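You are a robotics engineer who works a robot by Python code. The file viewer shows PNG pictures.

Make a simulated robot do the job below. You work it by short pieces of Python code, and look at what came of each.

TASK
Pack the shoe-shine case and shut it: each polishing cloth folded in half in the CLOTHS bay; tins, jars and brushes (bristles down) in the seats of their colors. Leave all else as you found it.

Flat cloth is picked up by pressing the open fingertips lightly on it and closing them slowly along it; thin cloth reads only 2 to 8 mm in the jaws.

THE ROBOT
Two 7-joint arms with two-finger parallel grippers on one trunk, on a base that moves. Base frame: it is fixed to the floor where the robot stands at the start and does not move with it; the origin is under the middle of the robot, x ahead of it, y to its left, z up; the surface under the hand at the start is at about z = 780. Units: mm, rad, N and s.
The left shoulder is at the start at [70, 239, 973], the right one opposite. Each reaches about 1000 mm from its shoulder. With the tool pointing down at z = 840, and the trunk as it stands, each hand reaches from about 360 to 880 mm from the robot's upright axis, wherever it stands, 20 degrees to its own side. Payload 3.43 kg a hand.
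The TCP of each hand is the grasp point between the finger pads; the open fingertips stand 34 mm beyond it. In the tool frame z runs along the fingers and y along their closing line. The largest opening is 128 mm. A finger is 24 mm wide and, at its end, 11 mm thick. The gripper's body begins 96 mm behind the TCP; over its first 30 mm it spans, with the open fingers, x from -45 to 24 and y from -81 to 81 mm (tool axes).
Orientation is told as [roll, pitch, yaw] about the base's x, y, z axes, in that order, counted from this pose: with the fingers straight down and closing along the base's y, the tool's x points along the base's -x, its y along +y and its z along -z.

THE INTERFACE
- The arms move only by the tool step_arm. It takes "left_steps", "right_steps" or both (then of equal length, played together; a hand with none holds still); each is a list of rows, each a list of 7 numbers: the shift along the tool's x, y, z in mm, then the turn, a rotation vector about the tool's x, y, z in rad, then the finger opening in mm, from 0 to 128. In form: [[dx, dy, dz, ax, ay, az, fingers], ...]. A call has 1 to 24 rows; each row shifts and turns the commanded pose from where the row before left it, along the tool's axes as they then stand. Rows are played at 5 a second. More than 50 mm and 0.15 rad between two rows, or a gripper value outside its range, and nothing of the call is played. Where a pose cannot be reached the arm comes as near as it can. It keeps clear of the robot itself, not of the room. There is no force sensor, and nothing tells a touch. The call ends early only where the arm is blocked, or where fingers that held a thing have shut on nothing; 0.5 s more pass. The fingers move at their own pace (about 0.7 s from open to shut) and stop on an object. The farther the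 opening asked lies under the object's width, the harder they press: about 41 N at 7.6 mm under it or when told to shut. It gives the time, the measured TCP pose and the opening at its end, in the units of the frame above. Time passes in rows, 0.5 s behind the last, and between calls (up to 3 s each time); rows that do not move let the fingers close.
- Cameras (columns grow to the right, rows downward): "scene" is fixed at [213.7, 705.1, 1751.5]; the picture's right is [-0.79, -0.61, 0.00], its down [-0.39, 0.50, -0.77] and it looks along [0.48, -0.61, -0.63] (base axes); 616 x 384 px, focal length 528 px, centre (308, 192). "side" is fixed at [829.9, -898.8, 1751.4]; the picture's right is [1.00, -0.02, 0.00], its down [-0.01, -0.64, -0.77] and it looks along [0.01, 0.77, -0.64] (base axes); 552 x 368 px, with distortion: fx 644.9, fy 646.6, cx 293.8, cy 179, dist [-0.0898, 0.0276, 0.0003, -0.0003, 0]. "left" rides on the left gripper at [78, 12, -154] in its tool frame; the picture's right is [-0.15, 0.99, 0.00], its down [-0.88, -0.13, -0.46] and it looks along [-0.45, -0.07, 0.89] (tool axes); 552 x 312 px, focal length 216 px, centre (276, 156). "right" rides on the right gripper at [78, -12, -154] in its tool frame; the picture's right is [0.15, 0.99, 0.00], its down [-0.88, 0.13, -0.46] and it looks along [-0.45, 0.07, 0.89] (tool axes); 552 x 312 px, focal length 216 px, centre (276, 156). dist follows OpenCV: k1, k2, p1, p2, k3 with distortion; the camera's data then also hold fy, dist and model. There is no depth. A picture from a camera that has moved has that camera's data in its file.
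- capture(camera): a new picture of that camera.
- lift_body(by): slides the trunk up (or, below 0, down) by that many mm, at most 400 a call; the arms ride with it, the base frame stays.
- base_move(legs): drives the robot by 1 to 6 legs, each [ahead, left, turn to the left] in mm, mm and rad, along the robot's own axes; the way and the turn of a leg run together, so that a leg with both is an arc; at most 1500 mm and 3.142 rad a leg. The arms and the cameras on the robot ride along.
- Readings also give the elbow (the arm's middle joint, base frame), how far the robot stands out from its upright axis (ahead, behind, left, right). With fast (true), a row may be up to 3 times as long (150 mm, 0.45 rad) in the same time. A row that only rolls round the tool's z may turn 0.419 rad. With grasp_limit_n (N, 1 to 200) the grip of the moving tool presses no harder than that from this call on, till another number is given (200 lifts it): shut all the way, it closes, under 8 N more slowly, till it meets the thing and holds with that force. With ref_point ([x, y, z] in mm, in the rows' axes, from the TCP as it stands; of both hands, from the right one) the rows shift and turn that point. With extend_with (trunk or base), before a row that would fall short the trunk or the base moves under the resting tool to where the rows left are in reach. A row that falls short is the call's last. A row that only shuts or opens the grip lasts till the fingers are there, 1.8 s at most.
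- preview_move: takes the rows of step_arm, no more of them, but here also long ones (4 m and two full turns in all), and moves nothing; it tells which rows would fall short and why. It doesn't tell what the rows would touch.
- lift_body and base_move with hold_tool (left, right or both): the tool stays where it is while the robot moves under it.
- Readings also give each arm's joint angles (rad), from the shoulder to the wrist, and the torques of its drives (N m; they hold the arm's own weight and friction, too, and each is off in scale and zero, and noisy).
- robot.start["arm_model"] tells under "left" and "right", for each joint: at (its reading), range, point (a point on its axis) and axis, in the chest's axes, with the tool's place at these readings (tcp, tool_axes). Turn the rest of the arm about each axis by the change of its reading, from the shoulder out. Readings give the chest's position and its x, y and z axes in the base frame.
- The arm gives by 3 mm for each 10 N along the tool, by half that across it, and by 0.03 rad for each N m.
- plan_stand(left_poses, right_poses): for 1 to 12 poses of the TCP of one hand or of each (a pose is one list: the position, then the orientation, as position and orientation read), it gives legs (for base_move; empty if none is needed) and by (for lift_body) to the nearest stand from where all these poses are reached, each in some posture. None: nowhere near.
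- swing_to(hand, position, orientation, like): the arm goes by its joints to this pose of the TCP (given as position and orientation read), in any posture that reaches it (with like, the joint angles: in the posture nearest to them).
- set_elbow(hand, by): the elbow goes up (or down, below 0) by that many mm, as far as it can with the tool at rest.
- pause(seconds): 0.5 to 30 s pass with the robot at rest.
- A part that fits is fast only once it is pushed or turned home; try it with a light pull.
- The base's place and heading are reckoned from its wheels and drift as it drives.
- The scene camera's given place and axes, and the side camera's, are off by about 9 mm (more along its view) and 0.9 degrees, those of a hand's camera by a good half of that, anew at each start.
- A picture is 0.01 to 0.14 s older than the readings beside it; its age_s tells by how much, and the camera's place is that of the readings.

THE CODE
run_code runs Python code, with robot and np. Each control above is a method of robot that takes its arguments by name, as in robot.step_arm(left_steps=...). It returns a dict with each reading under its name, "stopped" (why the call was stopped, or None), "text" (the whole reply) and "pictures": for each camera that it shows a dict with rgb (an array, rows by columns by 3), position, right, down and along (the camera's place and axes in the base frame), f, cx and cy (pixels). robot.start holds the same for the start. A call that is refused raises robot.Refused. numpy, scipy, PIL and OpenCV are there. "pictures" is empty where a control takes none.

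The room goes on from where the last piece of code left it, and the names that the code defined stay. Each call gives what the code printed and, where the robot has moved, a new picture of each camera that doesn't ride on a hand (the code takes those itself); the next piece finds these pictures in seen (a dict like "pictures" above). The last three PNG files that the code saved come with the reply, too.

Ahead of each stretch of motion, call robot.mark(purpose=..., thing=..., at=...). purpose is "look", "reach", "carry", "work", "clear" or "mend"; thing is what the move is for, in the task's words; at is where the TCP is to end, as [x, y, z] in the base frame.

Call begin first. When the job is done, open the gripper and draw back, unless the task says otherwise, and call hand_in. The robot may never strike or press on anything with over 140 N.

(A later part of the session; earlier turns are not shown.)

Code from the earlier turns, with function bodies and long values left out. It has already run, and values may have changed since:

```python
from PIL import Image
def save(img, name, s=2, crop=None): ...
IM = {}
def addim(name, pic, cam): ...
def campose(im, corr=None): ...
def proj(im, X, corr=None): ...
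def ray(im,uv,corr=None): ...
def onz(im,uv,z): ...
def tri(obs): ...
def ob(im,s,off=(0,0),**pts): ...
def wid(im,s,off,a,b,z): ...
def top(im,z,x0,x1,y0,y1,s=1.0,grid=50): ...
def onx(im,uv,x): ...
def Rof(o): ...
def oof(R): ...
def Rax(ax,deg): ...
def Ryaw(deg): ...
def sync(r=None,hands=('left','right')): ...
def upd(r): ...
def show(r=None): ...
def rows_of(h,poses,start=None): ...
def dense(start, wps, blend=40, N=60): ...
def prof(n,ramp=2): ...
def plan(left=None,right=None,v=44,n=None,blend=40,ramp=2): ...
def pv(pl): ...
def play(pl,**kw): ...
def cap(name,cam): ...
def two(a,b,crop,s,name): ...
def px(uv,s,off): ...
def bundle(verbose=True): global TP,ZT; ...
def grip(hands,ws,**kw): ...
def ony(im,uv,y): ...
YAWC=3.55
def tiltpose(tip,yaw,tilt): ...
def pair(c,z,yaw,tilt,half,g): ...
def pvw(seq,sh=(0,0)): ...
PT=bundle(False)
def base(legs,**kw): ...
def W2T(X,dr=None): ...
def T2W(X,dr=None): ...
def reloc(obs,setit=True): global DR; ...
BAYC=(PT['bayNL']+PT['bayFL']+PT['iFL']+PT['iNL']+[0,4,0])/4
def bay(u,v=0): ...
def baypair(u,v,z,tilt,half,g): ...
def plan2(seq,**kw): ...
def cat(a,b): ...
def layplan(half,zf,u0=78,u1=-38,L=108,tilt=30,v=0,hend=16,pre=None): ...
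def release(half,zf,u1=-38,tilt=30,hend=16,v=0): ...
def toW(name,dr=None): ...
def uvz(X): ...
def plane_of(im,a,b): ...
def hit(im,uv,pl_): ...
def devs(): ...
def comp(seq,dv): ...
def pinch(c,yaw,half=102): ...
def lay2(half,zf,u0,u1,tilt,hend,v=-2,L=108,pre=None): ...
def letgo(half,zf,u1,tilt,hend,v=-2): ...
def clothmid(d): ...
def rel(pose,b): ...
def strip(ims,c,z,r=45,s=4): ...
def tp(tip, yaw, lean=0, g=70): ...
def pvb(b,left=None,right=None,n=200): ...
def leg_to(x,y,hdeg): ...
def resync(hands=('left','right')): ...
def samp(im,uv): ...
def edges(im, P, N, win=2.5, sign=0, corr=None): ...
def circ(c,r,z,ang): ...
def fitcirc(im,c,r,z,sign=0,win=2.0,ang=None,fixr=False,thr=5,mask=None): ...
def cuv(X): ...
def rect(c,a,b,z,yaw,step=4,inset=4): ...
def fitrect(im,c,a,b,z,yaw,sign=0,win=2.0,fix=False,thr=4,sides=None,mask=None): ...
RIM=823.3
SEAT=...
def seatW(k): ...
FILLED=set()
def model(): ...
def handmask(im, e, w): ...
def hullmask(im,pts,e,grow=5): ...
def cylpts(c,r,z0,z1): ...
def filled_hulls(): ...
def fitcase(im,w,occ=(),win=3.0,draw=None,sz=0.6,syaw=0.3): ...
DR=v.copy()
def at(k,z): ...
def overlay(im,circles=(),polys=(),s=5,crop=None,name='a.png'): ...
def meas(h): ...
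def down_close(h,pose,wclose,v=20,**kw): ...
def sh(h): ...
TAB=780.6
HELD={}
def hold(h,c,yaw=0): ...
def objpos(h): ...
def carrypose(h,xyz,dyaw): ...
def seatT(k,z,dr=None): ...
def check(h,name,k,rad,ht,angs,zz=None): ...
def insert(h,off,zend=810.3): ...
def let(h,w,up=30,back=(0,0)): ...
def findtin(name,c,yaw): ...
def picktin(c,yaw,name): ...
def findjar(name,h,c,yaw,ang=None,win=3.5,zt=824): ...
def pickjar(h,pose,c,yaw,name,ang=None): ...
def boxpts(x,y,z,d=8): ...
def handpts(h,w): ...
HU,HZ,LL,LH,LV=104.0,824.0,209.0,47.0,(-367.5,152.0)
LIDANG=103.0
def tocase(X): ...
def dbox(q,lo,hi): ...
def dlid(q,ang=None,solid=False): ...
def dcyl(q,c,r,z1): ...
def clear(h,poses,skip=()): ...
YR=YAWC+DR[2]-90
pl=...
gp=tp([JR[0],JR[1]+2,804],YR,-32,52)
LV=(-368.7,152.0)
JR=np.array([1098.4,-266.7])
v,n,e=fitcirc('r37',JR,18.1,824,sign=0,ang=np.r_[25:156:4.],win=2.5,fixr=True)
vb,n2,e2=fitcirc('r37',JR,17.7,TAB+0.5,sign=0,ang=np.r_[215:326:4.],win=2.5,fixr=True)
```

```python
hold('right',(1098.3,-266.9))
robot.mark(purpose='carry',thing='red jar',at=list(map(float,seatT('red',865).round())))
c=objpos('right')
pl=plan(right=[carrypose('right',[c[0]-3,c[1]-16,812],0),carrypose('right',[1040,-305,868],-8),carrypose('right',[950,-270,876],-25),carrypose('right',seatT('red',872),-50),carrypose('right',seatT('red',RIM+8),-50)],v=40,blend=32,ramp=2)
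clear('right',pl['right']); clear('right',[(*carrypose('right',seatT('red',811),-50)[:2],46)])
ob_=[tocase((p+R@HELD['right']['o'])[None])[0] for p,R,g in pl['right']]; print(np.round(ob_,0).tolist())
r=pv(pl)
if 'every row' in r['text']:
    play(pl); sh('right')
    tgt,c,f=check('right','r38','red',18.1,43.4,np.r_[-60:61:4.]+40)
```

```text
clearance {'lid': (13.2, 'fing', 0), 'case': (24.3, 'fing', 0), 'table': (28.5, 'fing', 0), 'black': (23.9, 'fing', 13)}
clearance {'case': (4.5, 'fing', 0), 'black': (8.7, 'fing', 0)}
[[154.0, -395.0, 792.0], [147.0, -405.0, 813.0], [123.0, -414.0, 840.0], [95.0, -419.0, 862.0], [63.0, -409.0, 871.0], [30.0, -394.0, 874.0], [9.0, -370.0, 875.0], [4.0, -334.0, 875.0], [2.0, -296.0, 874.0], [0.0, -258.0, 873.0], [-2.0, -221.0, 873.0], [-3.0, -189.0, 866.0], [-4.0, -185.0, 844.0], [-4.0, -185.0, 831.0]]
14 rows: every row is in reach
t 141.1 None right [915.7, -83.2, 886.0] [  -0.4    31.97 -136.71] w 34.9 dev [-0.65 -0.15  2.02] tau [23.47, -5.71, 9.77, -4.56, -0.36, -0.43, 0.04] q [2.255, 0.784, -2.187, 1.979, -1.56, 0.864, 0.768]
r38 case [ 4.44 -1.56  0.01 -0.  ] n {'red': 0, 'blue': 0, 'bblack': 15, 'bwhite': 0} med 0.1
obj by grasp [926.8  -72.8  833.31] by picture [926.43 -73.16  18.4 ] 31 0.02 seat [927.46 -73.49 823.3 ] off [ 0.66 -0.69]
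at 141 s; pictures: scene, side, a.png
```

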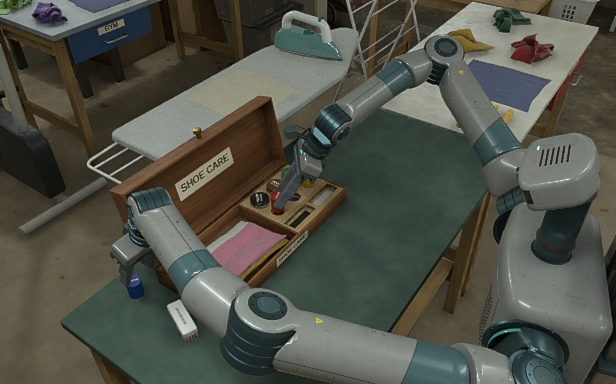

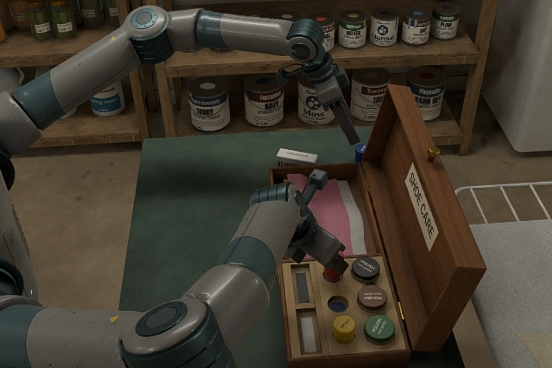

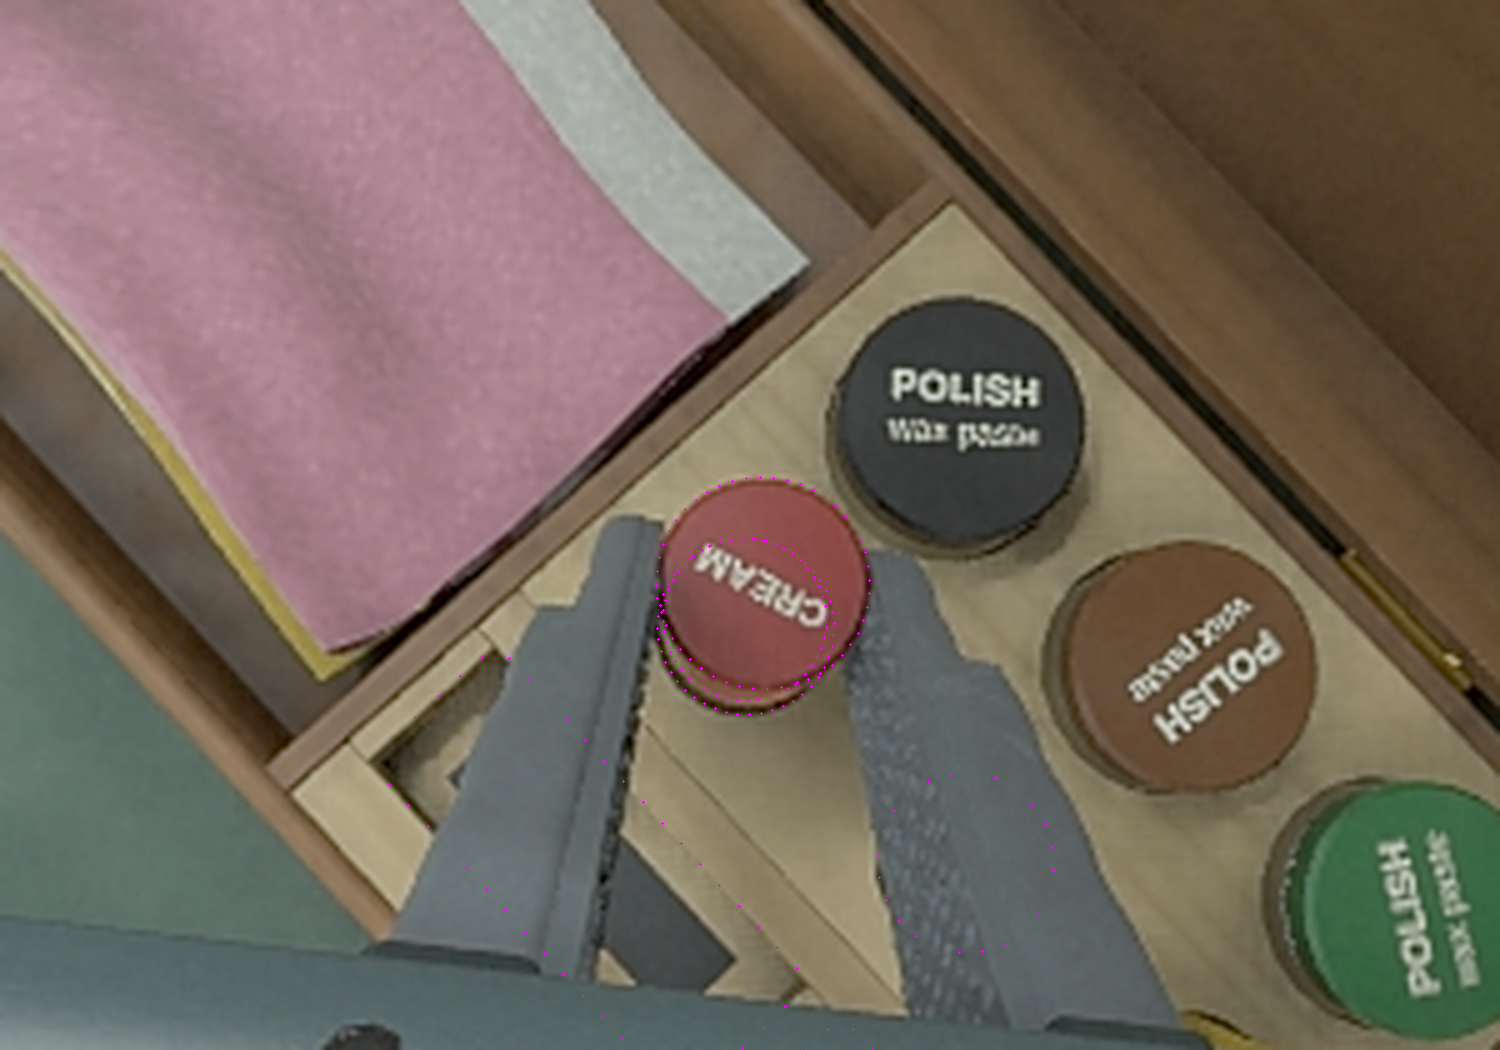

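```python
DR20=np.array([4.65,-0.91,0.01,0]); toW('r20',DR20)
cI=BAYC+Rax([0,0,1],YAWC)@np.array([0,-254.5,0])
for im in ['r4','r20w','si0']:
    v,n,e=fitrect(im,cI,97.3,107.5,RIM,YAWC,sign=-1,win=2); print(im,cuv(v),v[2:],n,e)
v,n,e=fitrect('r4',cI,97.3,107.5,RIM,YAWC,sign=-1,win=2); v2,_,_=fitrect('r20w',cI,97.3,107.5,RIM,YAWC,sign=-1,win=2)
INS=(v+v2)/2
_model0=model
def model():
    try: P,N,K=_model0()
    except ValueError: P,N,K=np.zeros((0,3)),np.zeros((0,3)),np.array([],str)
    p,n=rect(INS[:2],INS[3],INS[4],RIM,YAWC,step=4)
    return np.vstack([P,p]),np.vstack([N,-n]),np.concatenate([K,['ins']*len(p)])
c=objpos('right')
v=fitcase('r38',35,occ=[cylpts(c,19,c[2],c[2]+45)],win=2.5); tgt=seatT('red',RIM,v); print(tgt,c,tgt-c)
print('rim arc',fitcirc('r38',tgt,19.3,RIM,sign=1,ang=np.r_[170:270:4.],win=1.5,fixr=True))
print('foot',fitcirc('r38',c,17.7,c[2]+0.5,sign=-1,ang=np.r_[170:270:4.],win=1.5,fixr=True),'top',fitcirc('r38',c,18.1,c[2]+43.4,sign=1,ang=np.r_[-20:100:4.],win=1.5,fixr=True))
overlay('r38',[(c,18.1,c[2]+43.4),(c,17.7,c[2]),(tgt,19.3,RIM)],polys=[W2T(model()[0],v)],s=8,crop=(180,50,350,190))
```

```text
r4 [   0.4  -255.05] [  3.62  98.08 109.03] 198 0.1
r20w [   0.43 -255.13] [  3.57  98.05 109.16] 161 0.01
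si0 [  -0.13 -254.46] [  3.68  97.76 108.81] 198 0.1
r38 case [ 4.07 -1.54  0.11 -0.01] n {'red': 0, 'blue': 0, 'bblack': 15, 'bwhite': 0} med 0.01
[927.23 -73.43 823.3 ] [926.8  -72.8  833.31] [  0.43  -0.63 -10.01]
rim arc (array([926.77, -73.53,  19.3 ]), 25, 0.09801253188977035)
foot (array([926.7 , -73.52,  17.7 ]), 25, 0.0981548209665757) top (array([926.71, -72.93,  18.1 ]), 30, 0.09405845181788458)
at 141 s; pictures: a.png
```

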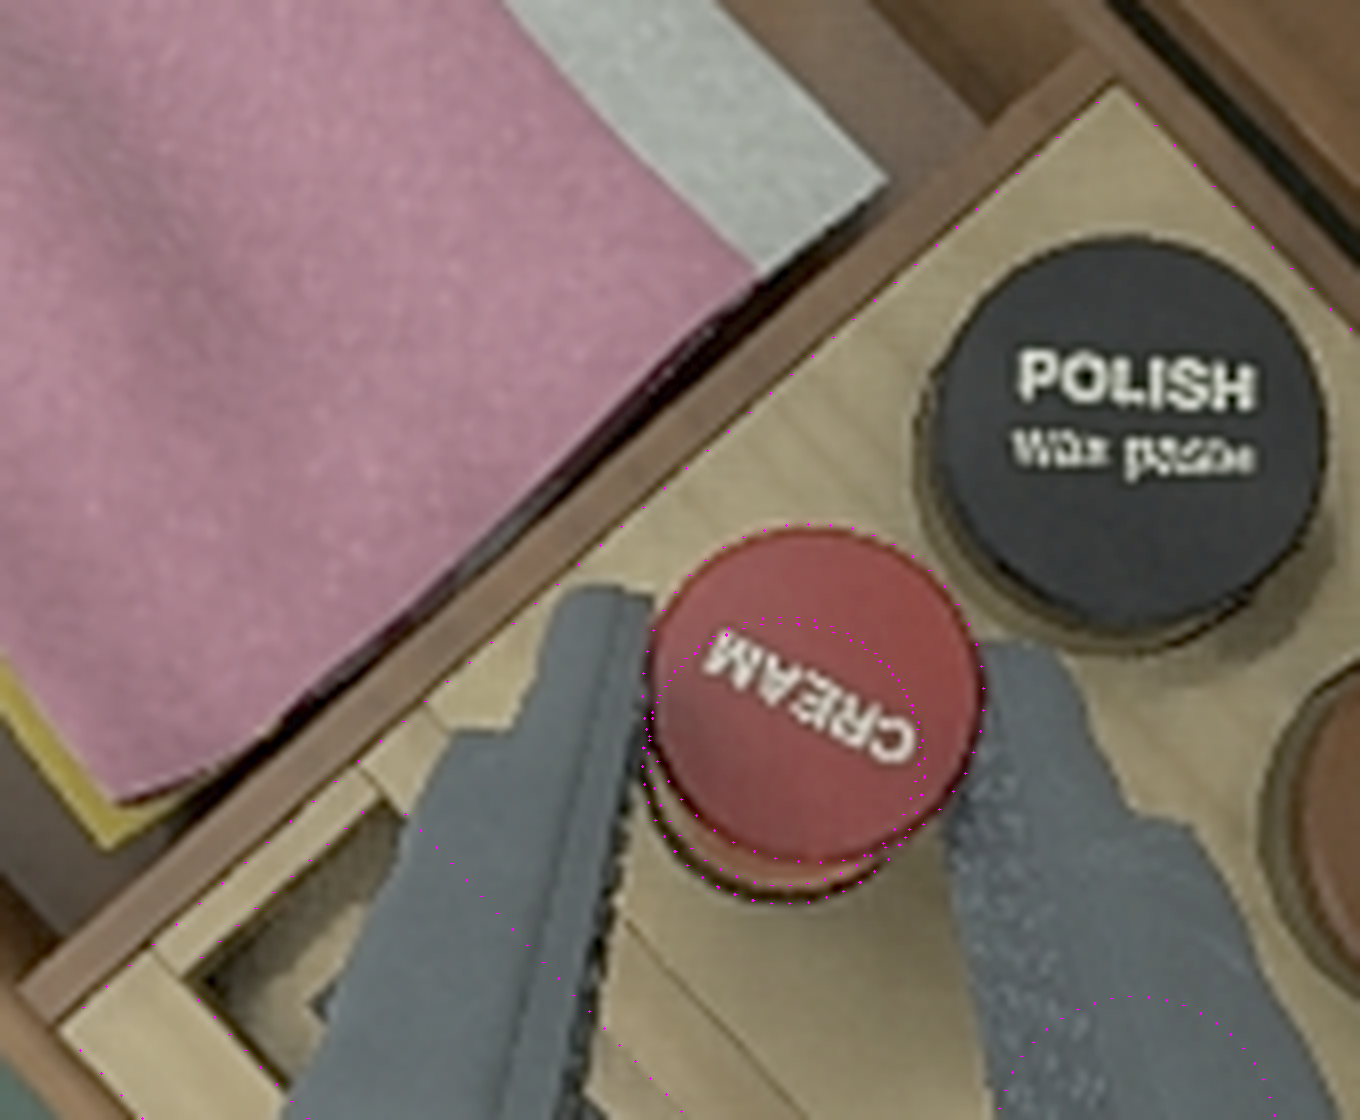

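```python
insert('right',[0.3,-0.5],zend=811)
if objpos('right')[2]<814:
    robot.mark(purpose='clear',thing='red jar',at=[905,-95,905])
    let('right',45,up=40,back=(-12,-13)); FILLED.add('red'); sh('right')
sh('left')
jb=findjar('l39','left',W2T([1021.5,323.1,0])[:2],3.5)
for im in ['r14w','l14w']:
    print(im,fitrect(im,(1109,-409),5,27,813,5.5,sign=-1,win=3))
Image.fromarray(np.hstack([top(im,813,1060,1160,-480,-340,4,grid=10) for im in('r14w','r30','r33')])).save('b.png')
```

```text
obj [927.2  -72.86 812.74] give [-0.1   0.5   1.71]
t 142.4 None right [915.9, -83.2, 865.4] [  -0.17   32.09 -136.59] w 34.9 dev [-0.75  0.35  3.72] tau [21.97, -4.1, 9.61, -3.03, -0.1, -0.45, 0.02] q [2.18, 0.805, -2.136, 1.995, -1.637, 0.887, 0.801]
t 144.2 None right [903.8, -96.8, 903.5] [  -0.29   32.09 -136.71] w 45.1 dev [-0.85 -0.25  1.82] tau [22.45, -5.78, 10.69, -4.74, -0.2, -0.32, -0.07] q [2.243, 0.843, -2.098, 2.014, -1.557, 0.953, 0.754]
t 144.2 None left [987.5, 318.5, 899.3] [  0.11 -25.1    2.98] w 56.3 dev [ 0.89 -0.95  0.49] tau [32.33, -2.01, 10.4, -4.19, -0.18, 0.4, 0.16] q [1.904, 0.321, -1.874, 0.998, 1.78, -1.169, 0.374]
jar [1027.91  322.21   18.  ] 50 0.25 (array([1029.21,  322.54,   17.03]), 50, 0.17948918094752422)
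r14w (array([1110.03, -413.97,    8.21,    3.18,   27.34]), 25, 0.07)
l14w (array([1111.18, -414.95,    8.19,    3.87,   27.87]), 26, 0.14)
at 144 s; pictures: scene, side, a.png, b.png
```

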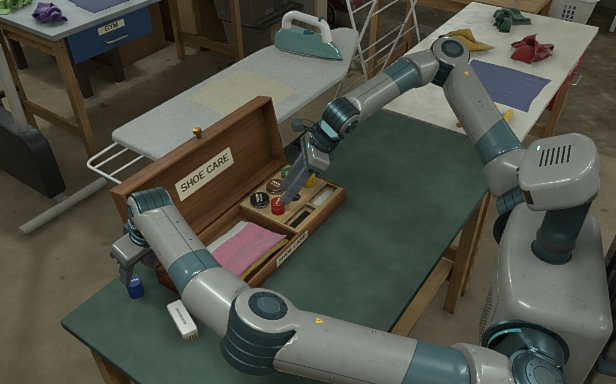

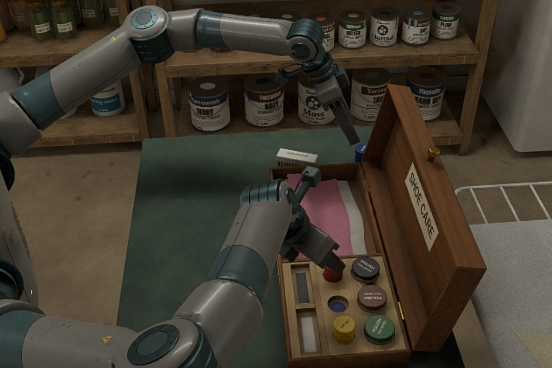

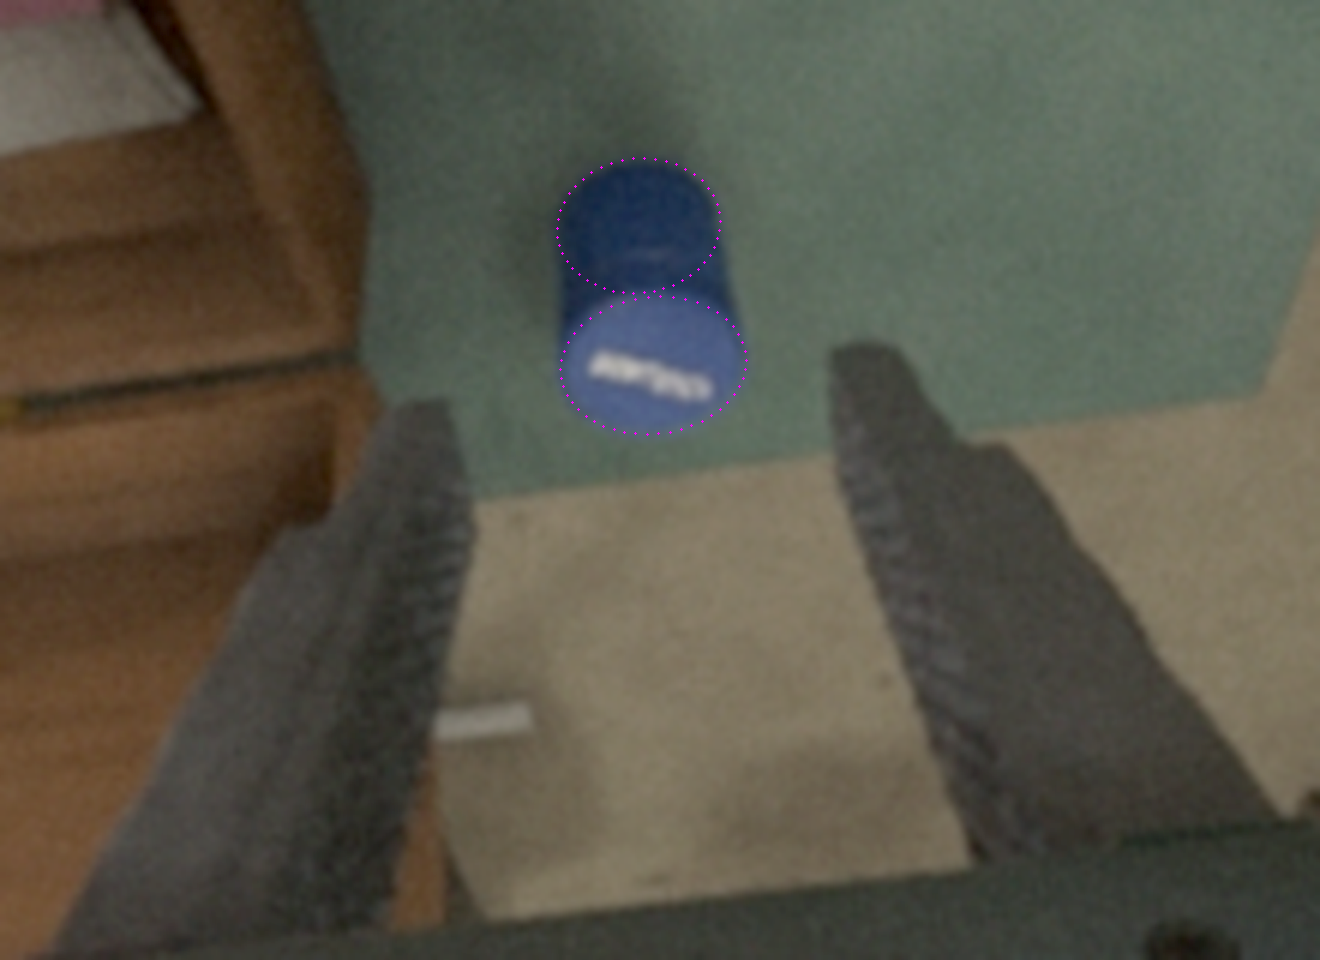

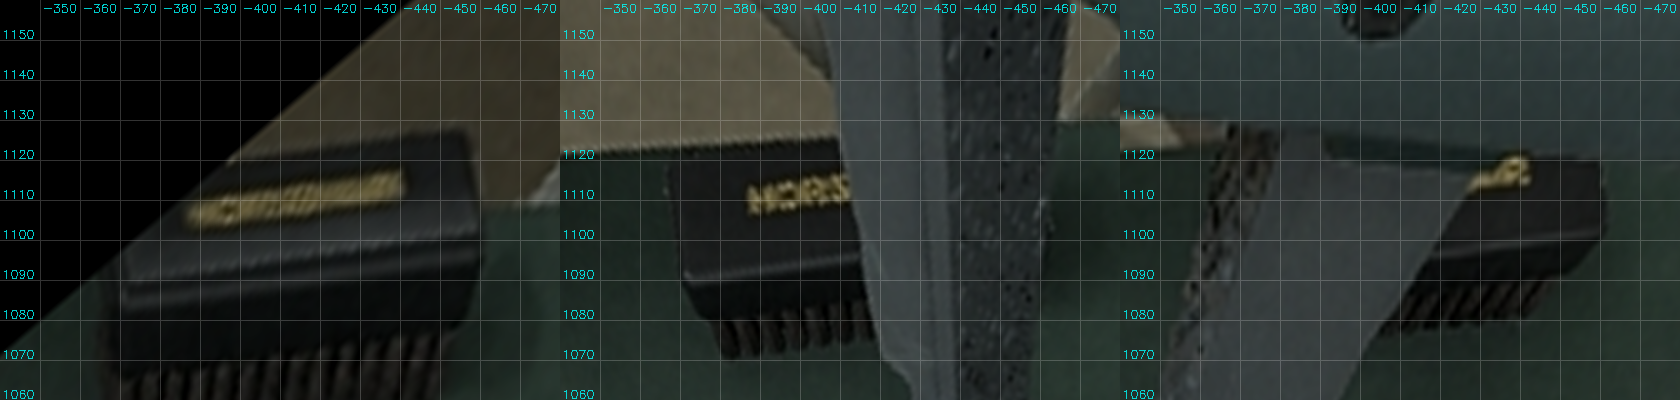

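```python
BB=np.array([1111.5,-414.0]); YB=8.2-90
jb=np.array([1028.0,322.3])
resync()
pl=plan(left=[tp([jb[0]+2.5,jb[1]+0.15,803],3.5,25,54)],right=[tp([925,-230,890],-118,-20,50),tp([1030,-385,880],-92,-6,54),tp([*BB,840],YB,0,56)],v=46,blend=70)
clear('left',pl['left']); clear('right',pl['right'])
r=pv(pl)
r2=pv({'right':[tp([925,-230,890],-118,-20,50),tp([1030,-385,880],-92,-6,54),tp([*BB,840],YB,0,56),tp([*BB,797],YB,0,56),tp([BB[0]-5,BB[1],850],YB,0,56)],'left':[pl['left'][-1]]*5})
if 'every row' in r['text'] and 'every row' in r2['text']:
    robot.mark(purpose='reach',thing='blue jar',at=[1016,322,834])
    play(pl); show()
    cap('l40','left')
    v,n,e=fitcirc('l40',jb,18.0,824,sign=0,ang=np.r_[-60:61:4.]+3.5,win=2.5,fixr=True); print(v,n,e)
    overlay('l40',[(v,18,824),(v,17.5,TAB)],s=6,crop=(190,70,370,210))
    save(cap('r40','right'),'b.png',2.5)
```

```text
clearance {'lid': (3.5, 'fing', 7), 'case': (5.1, 'fing', 11), 'table': (17.3, 'fing', 11)}
clearance {'yellow': (22.6, 'fing', 2), 'red': (22.5, 'fing', 0)}
12 rows: every row is in reach
5 rows: every row is in reach
t 147.1 stopped None base [226.6, -102.5, 0.344] chest [232.5, -102.4, 974.1]
  left [1016.4, 320.9, 833.5] [ -0.29 -25.21   3.61] w 53.4 dev [ 0.24 -0.67 -0.31] q [1.798, 0.262, -1.895, 0.874, 1.775, -1.087, 0.325] tau [33.17, -0.59, 9.54, -4.81, -0.2, 0.49, 0.33] elb [575.0, 361.0, 1059.0]
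  right [1112.9, -415.0, 872.1] [ -0.52   0.29 -81.88] w 54.1 dev [ 1.4 -1.  -1.9] q [1.902, 0.688, -2.072, 0.518, -1.194, 1.656, -1.588] tau [28.9, -4.39, 4.95, -3.69, 0.03, -0.05, -0.09] elb [773.0, -428.0, 1073.0]
[1029.07  322.67   18.  ] 31 0.3105714811681819
at 147 s; pictures: scene, side, a.png, b.png
```

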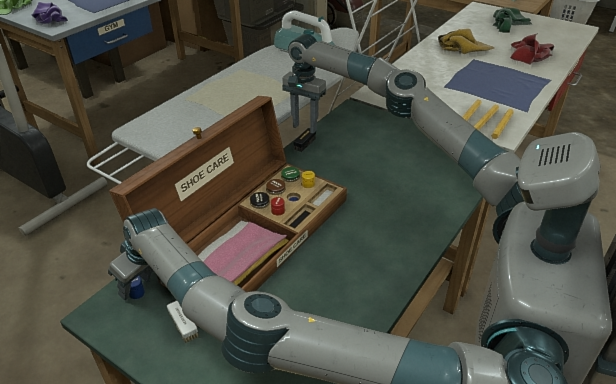

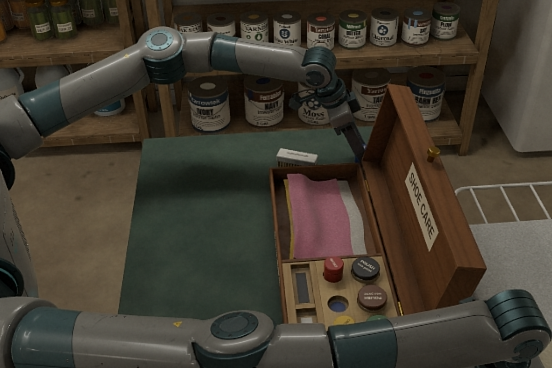

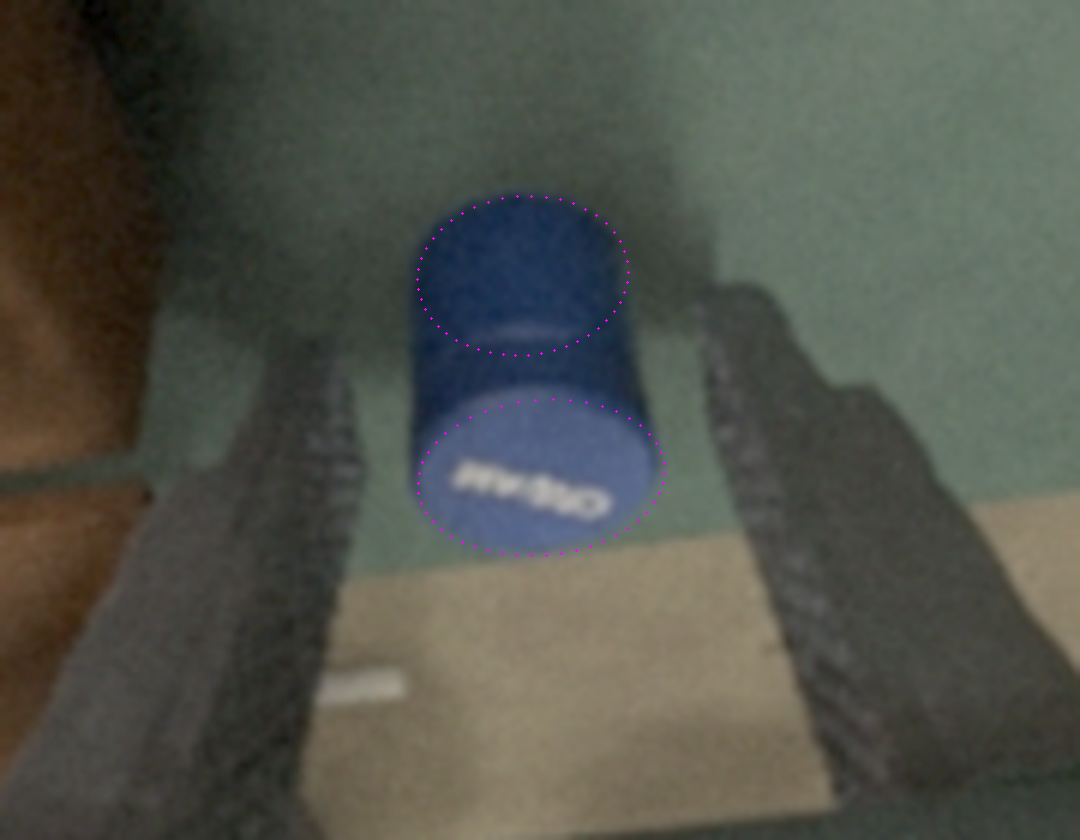

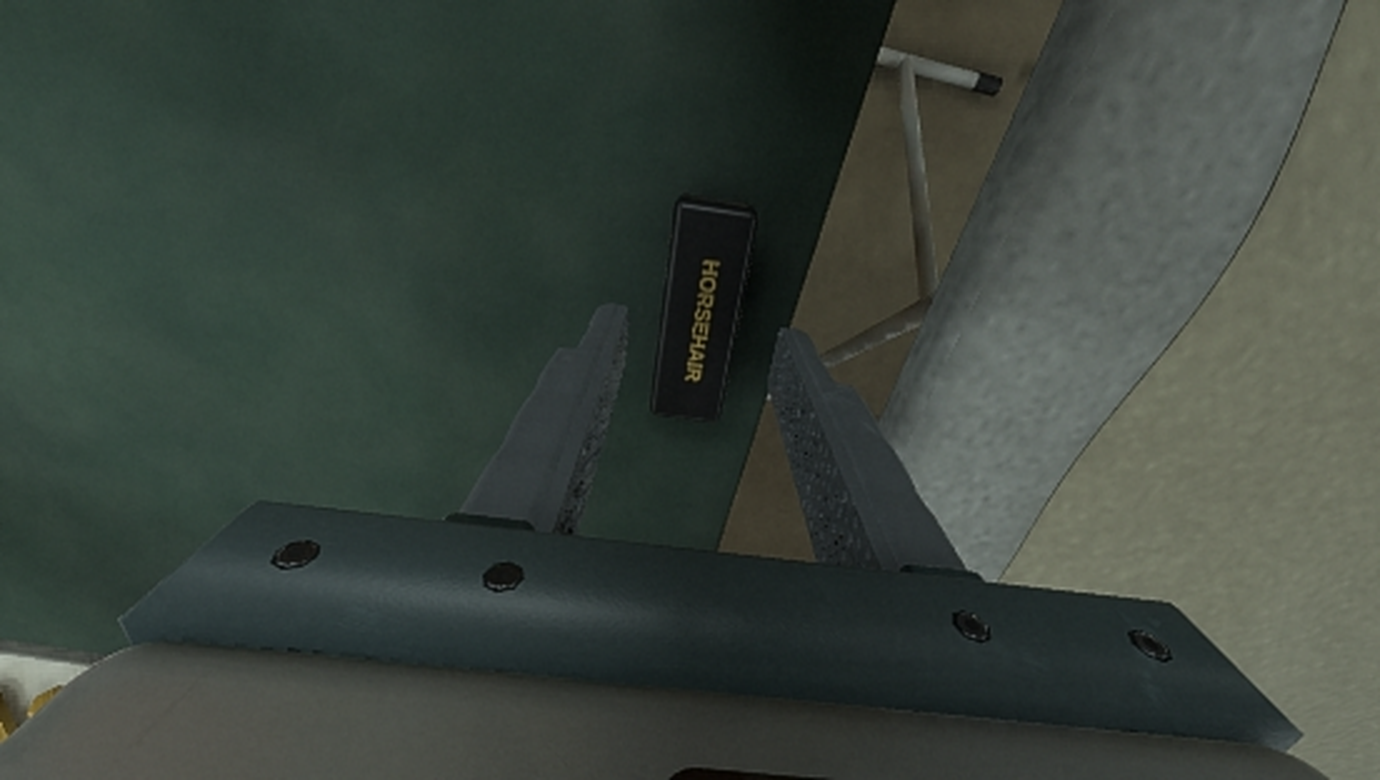

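```python
grip(['left'],[24]); sh('left')
cap('l41','left')
v,n,e=fitcirc('l41',jb,18.0,824,sign=0,ang=np.r_[-55:56:4.]+3.5,win=2.5,fixr=True)
vb,n2,e2=fitcirc('l41',jb,17.7,TAB+0.5,sign=1,ang=np.r_[125:236:4.]+3.5,win=2.5,fixr=True)
print(v,n,e,vb,n2,e2)
p,R=meas('left'); print('top in tool',R.T@(np.array([v[0],v[1],824])-p),'foot in tool',R.T@(np.array([vb[0],vb[1],TAB])-p))
overlay('l41',[(v,18,824),(vb,17.7,TAB+0.5)],s=8,crop=(220,85,340,195))
for z in (811,813):
    print(z,fitrect('r40',BB,16.5,47.3,z,8.2,sign=1,win=2.5),fitrect('r40',BB,16.5,47.3,z,8.2,sign=1,win=2.5,fix=True))
vB=fitrect('r40',BB,16.5,47.3,812,8.2,sign=1,win=2.5)[0]
overlay('r40',polys=[rect(vB,vB[3],vB[4],812,vB[2],inset=0)[0]],s=9,crop=(235,70,335,180),name='b.png')
```

```text
t 147.7 None left [1016.6, 321.0, 833.1] [ -0.29 -25.1    3.61] w 34.9 dev [ 0.44 -0.57 -0.71] tau [34.19, -0.68, 9.13, -4.55, -0.2, 0.56, 0.13] q [1.798, 0.258, -1.895, 0.871, 1.775, -1.089, 0.323]
[1028.91  322.65   18.  ] 28 0.4296688338131697 [1028.27  322.22   17.7 ] 28 0.11960484732780238
top in tool [-7.36  0.94 13.49] foot in tool [11.65  0.75 52.51]
811 (array([1110.8 , -415.32,    8.01,   15.21,   47.69]), 56, 0.11) (array([1112.06, -414.68,    8.  ,   16.5 ,   47.3 ]), 43, 0.2)
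813 (array([1110.61, -414.63,    7.99,   15.05,   47.22]), 56, 0.13) (array([1112.03, -414.53,    7.93,   16.5 ,   47.3 ]), 41, 0.19)
at 148 s; pictures: scene, side, a.png, b.png
```

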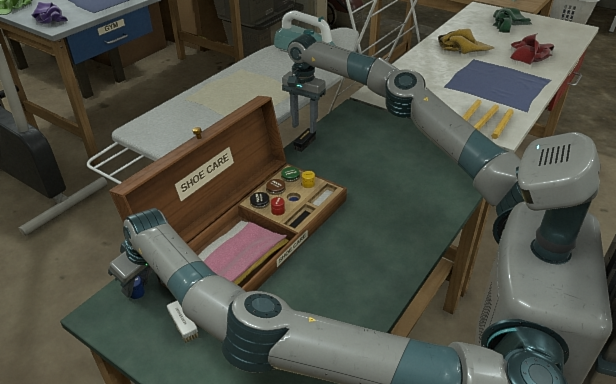

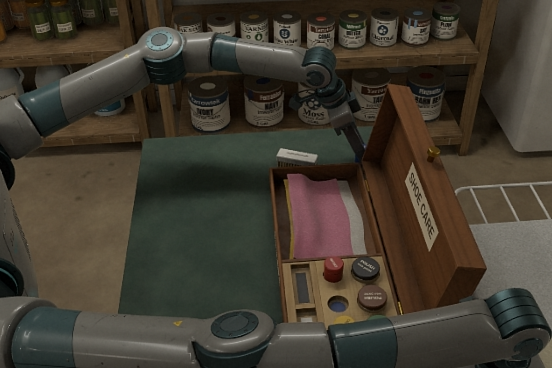

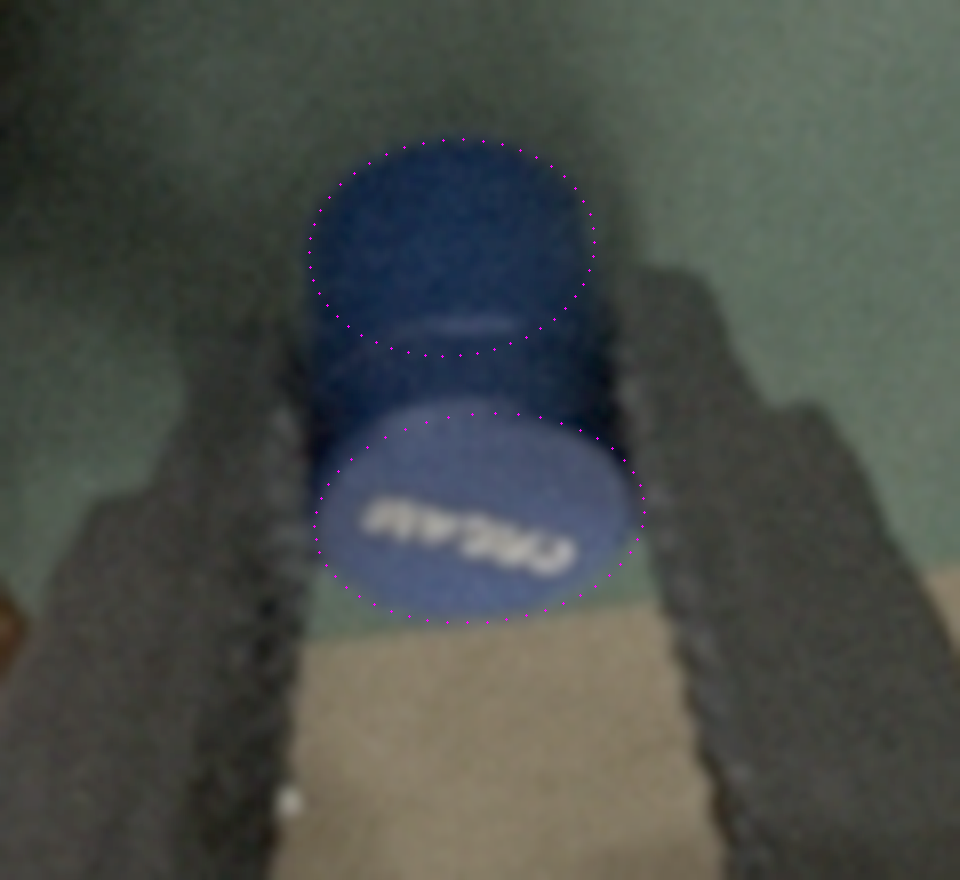

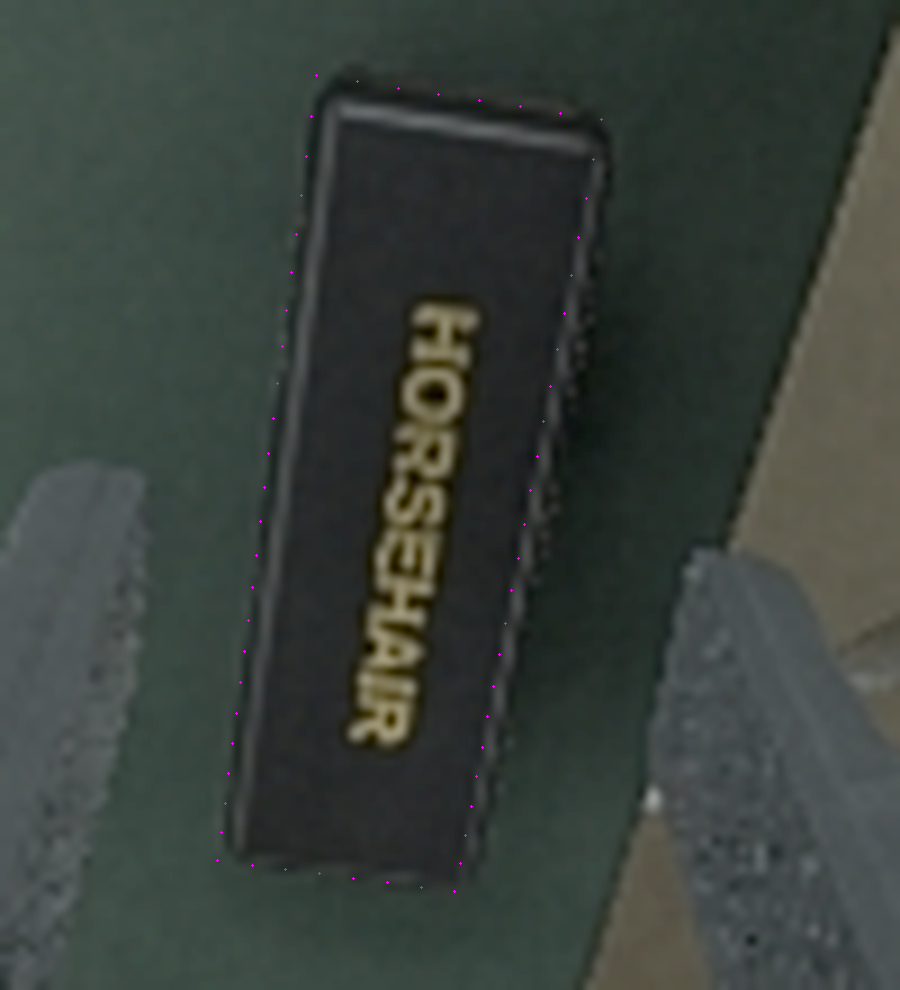

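```python
hold('left',(1028.4,321.9))
robot.mark(purpose='carry',thing='blue jar',at=list(map(float,(seatT('blue',865)+[-12,0,0]).round())))
c=objpos('left')
pl=plan(left=[carrypose('left',[c[0]-12,c[1]+3,830],0),carrypose('left',[935,300,868],0),carrypose('left',[915,0,878],0),carrypose('left',seatT('blue',876),0),carrypose('left',seatT('blue',RIM+8),0)],v=44,blend=34,ramp=2)
clear('left',pl['left']); clear('left',[(*carrypose('left',seatT('blue',811),0)[:2],46)])
print(np.round([tocase((p+R@HELD['left']['o'])[None])[0] for p,R,g in pl['left']],0).tolist())
r=pv(pl)
if 'every row' in r['text']:
    play(pl); sh('left')
    tgt,c,f=check('left','l42','blue',18.1,43.4,np.r_[-55:56:4.]+3.5)
    print('foot',fitcirc('l42',c,17.7,c[2]+0.5,sign=0,ang=np.r_[125:236:4.]+3.5,win=1.5,fixr=True),'rim',fitcirc('l42',tgt,19.3,RIM,sign=1,ang=np.r_[115:246:4.]+3.5,win=1.5,fixr=True))
```

```text
clearance {'lid': (15.0, 'fing', 0), 'case': (22.4, 'fing', 0), 'yellow': (22.8, 'fing', 16), 'red': (23.6, 'fing', 16)}
clearance {'case': (3.6, 'fing', 0), 'yellow': (12.3, 'fing', 0), 'brown': (27.4, 'fing', 0), 'red': (12.9, 'fing', 0)}
[[118.0, 204.0, 795.0], [110.0, 205.0, 821.0], [79.0, 199.0, 844.0], [43.0, 189.0, 860.0], [24.0, 161.0, 869.0], [18.0, 120.0, 870.0], [13.0, 78.0, 872.0], [7.0, 36.0, 873.0], [2.0, -6.0, 874.0], [-3.0, -48.0, 876.0], [-9.0, -89.0, 877.0], [-10.0, -131.0, 878.0], [-8.0, -173.0, 877.0], [-6.0, -216.0, 877.0], [-4.0, -251.0, 869.0], [-4.0, -255.0, 845.0], [-4.0, -255.0, 831.0]]
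17 rows: every row is in reach
t 151.7 None left [920.7, -144.8, 882.8] [ -0.29 -25.21   3.61] w 34.9 dev [ 0.37 -0.85 -1.02] tau [27.28, 8.14, 9.72, -6.18, -0.51, 0.35, 0.03] q [2.032, -0.314, -1.868, 1.134, 1.754, -1.185, 1.162]
l42 case [3.78 0.38 0.1  0.1 ] n {'blue': 15, 'bblack': 79, 'bwhite': 78} med 0.11
obj by grasp [ 932.6  -143.89  830.32] by picture [ 932.08 -143.9    18.04] 28 0.19 seat [ 931.39 -141.48  823.3 ] off [-1.22  2.41]
foot (array([ 931.84, -144.85,   17.7 ]), 27, 0.18415158712561255) rim (array([ 931.82, -141.23,   19.3 ]), 33, 0.09729448446023414)
at 152 s; pictures: scene, side, a.png
```

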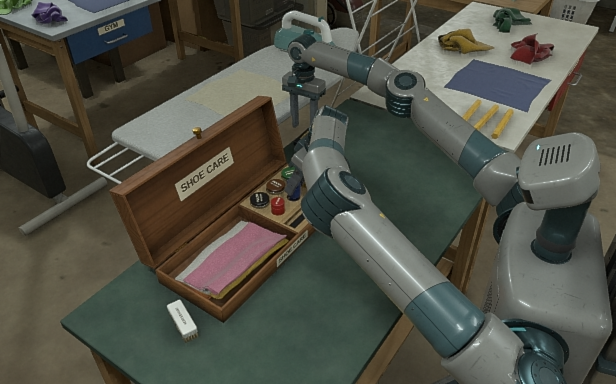

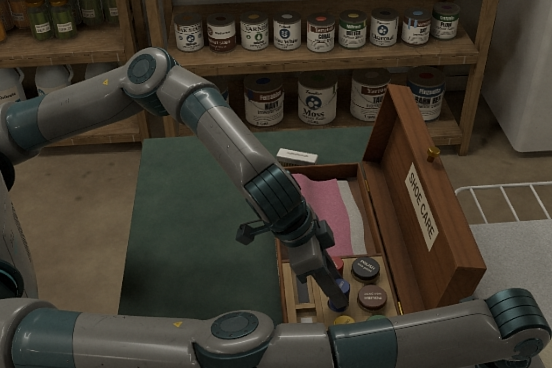

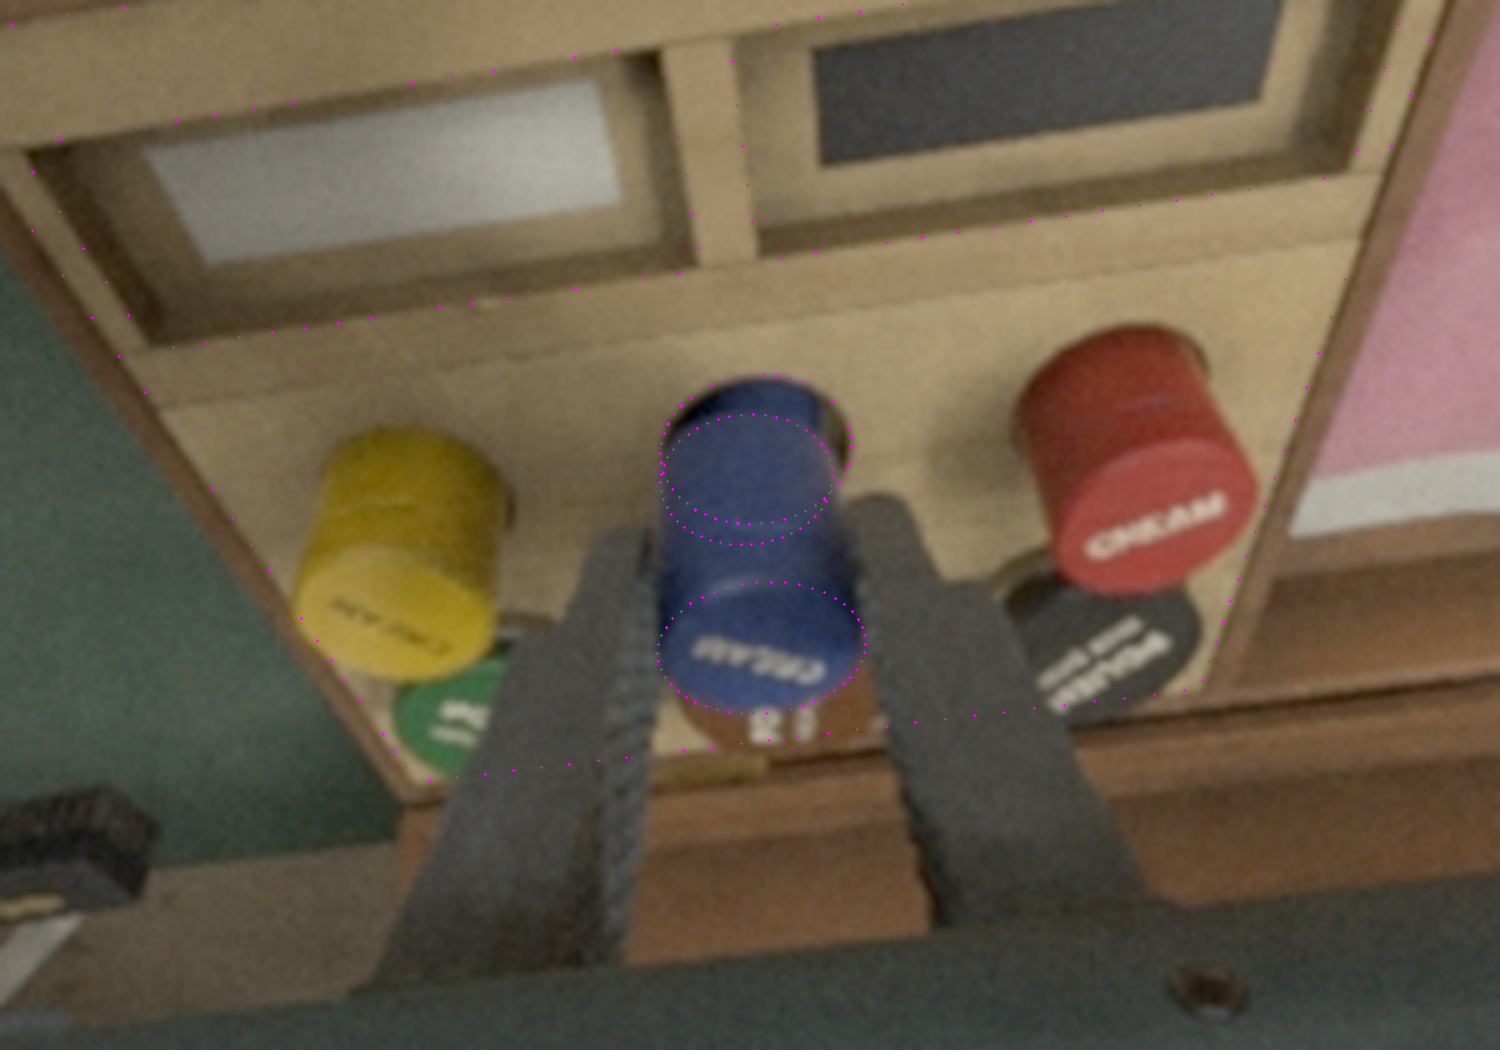

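```python
insert('left',[-0.9,2.6],zend=811)
save(cap('l43','left'),'a.png',5,(130,20,430,230))
if objpos('left')[2]<814:
    robot.mark(purpose='clear',thing='blue jar',at=[900,-143,905])
    let('left',46,up=42,back=(-18,-1)); FILLED.add('blue'); sh('left')
    save(cap('l44','left'),'b.png',5,(130,20,430,230))
```

```text
obj [ 931.7  -141.49  812.62] give [-0.   -0.3   1.62]
t 152.9 None left [919.8, -142.5, 865.1] [ -0.17 -25.21   3.61] w 34.9 dev [ 0.37 -1.15  0.61] tau [25.5, 7.2, 8.93, -4.95, -0.4, 0.41, 0.21] q [2.011, -0.309, -1.881, 1.161, 1.726, -1.164, 1.189]
t 154.6 None left [901.9, -143.4, 905.6] [ -0.17 -25.21   3.61] w 46.1 dev [ 0.47 -1.05 -0.89] tau [26.08, 8.11, 10.22, -6.15, -0.28, 0.13, 0.05] q [2.082, -0.284, -1.845, 1.204, 1.772, -1.203, 1.197]
at 155 s; pictures: scene, side, a.png, b.png
```

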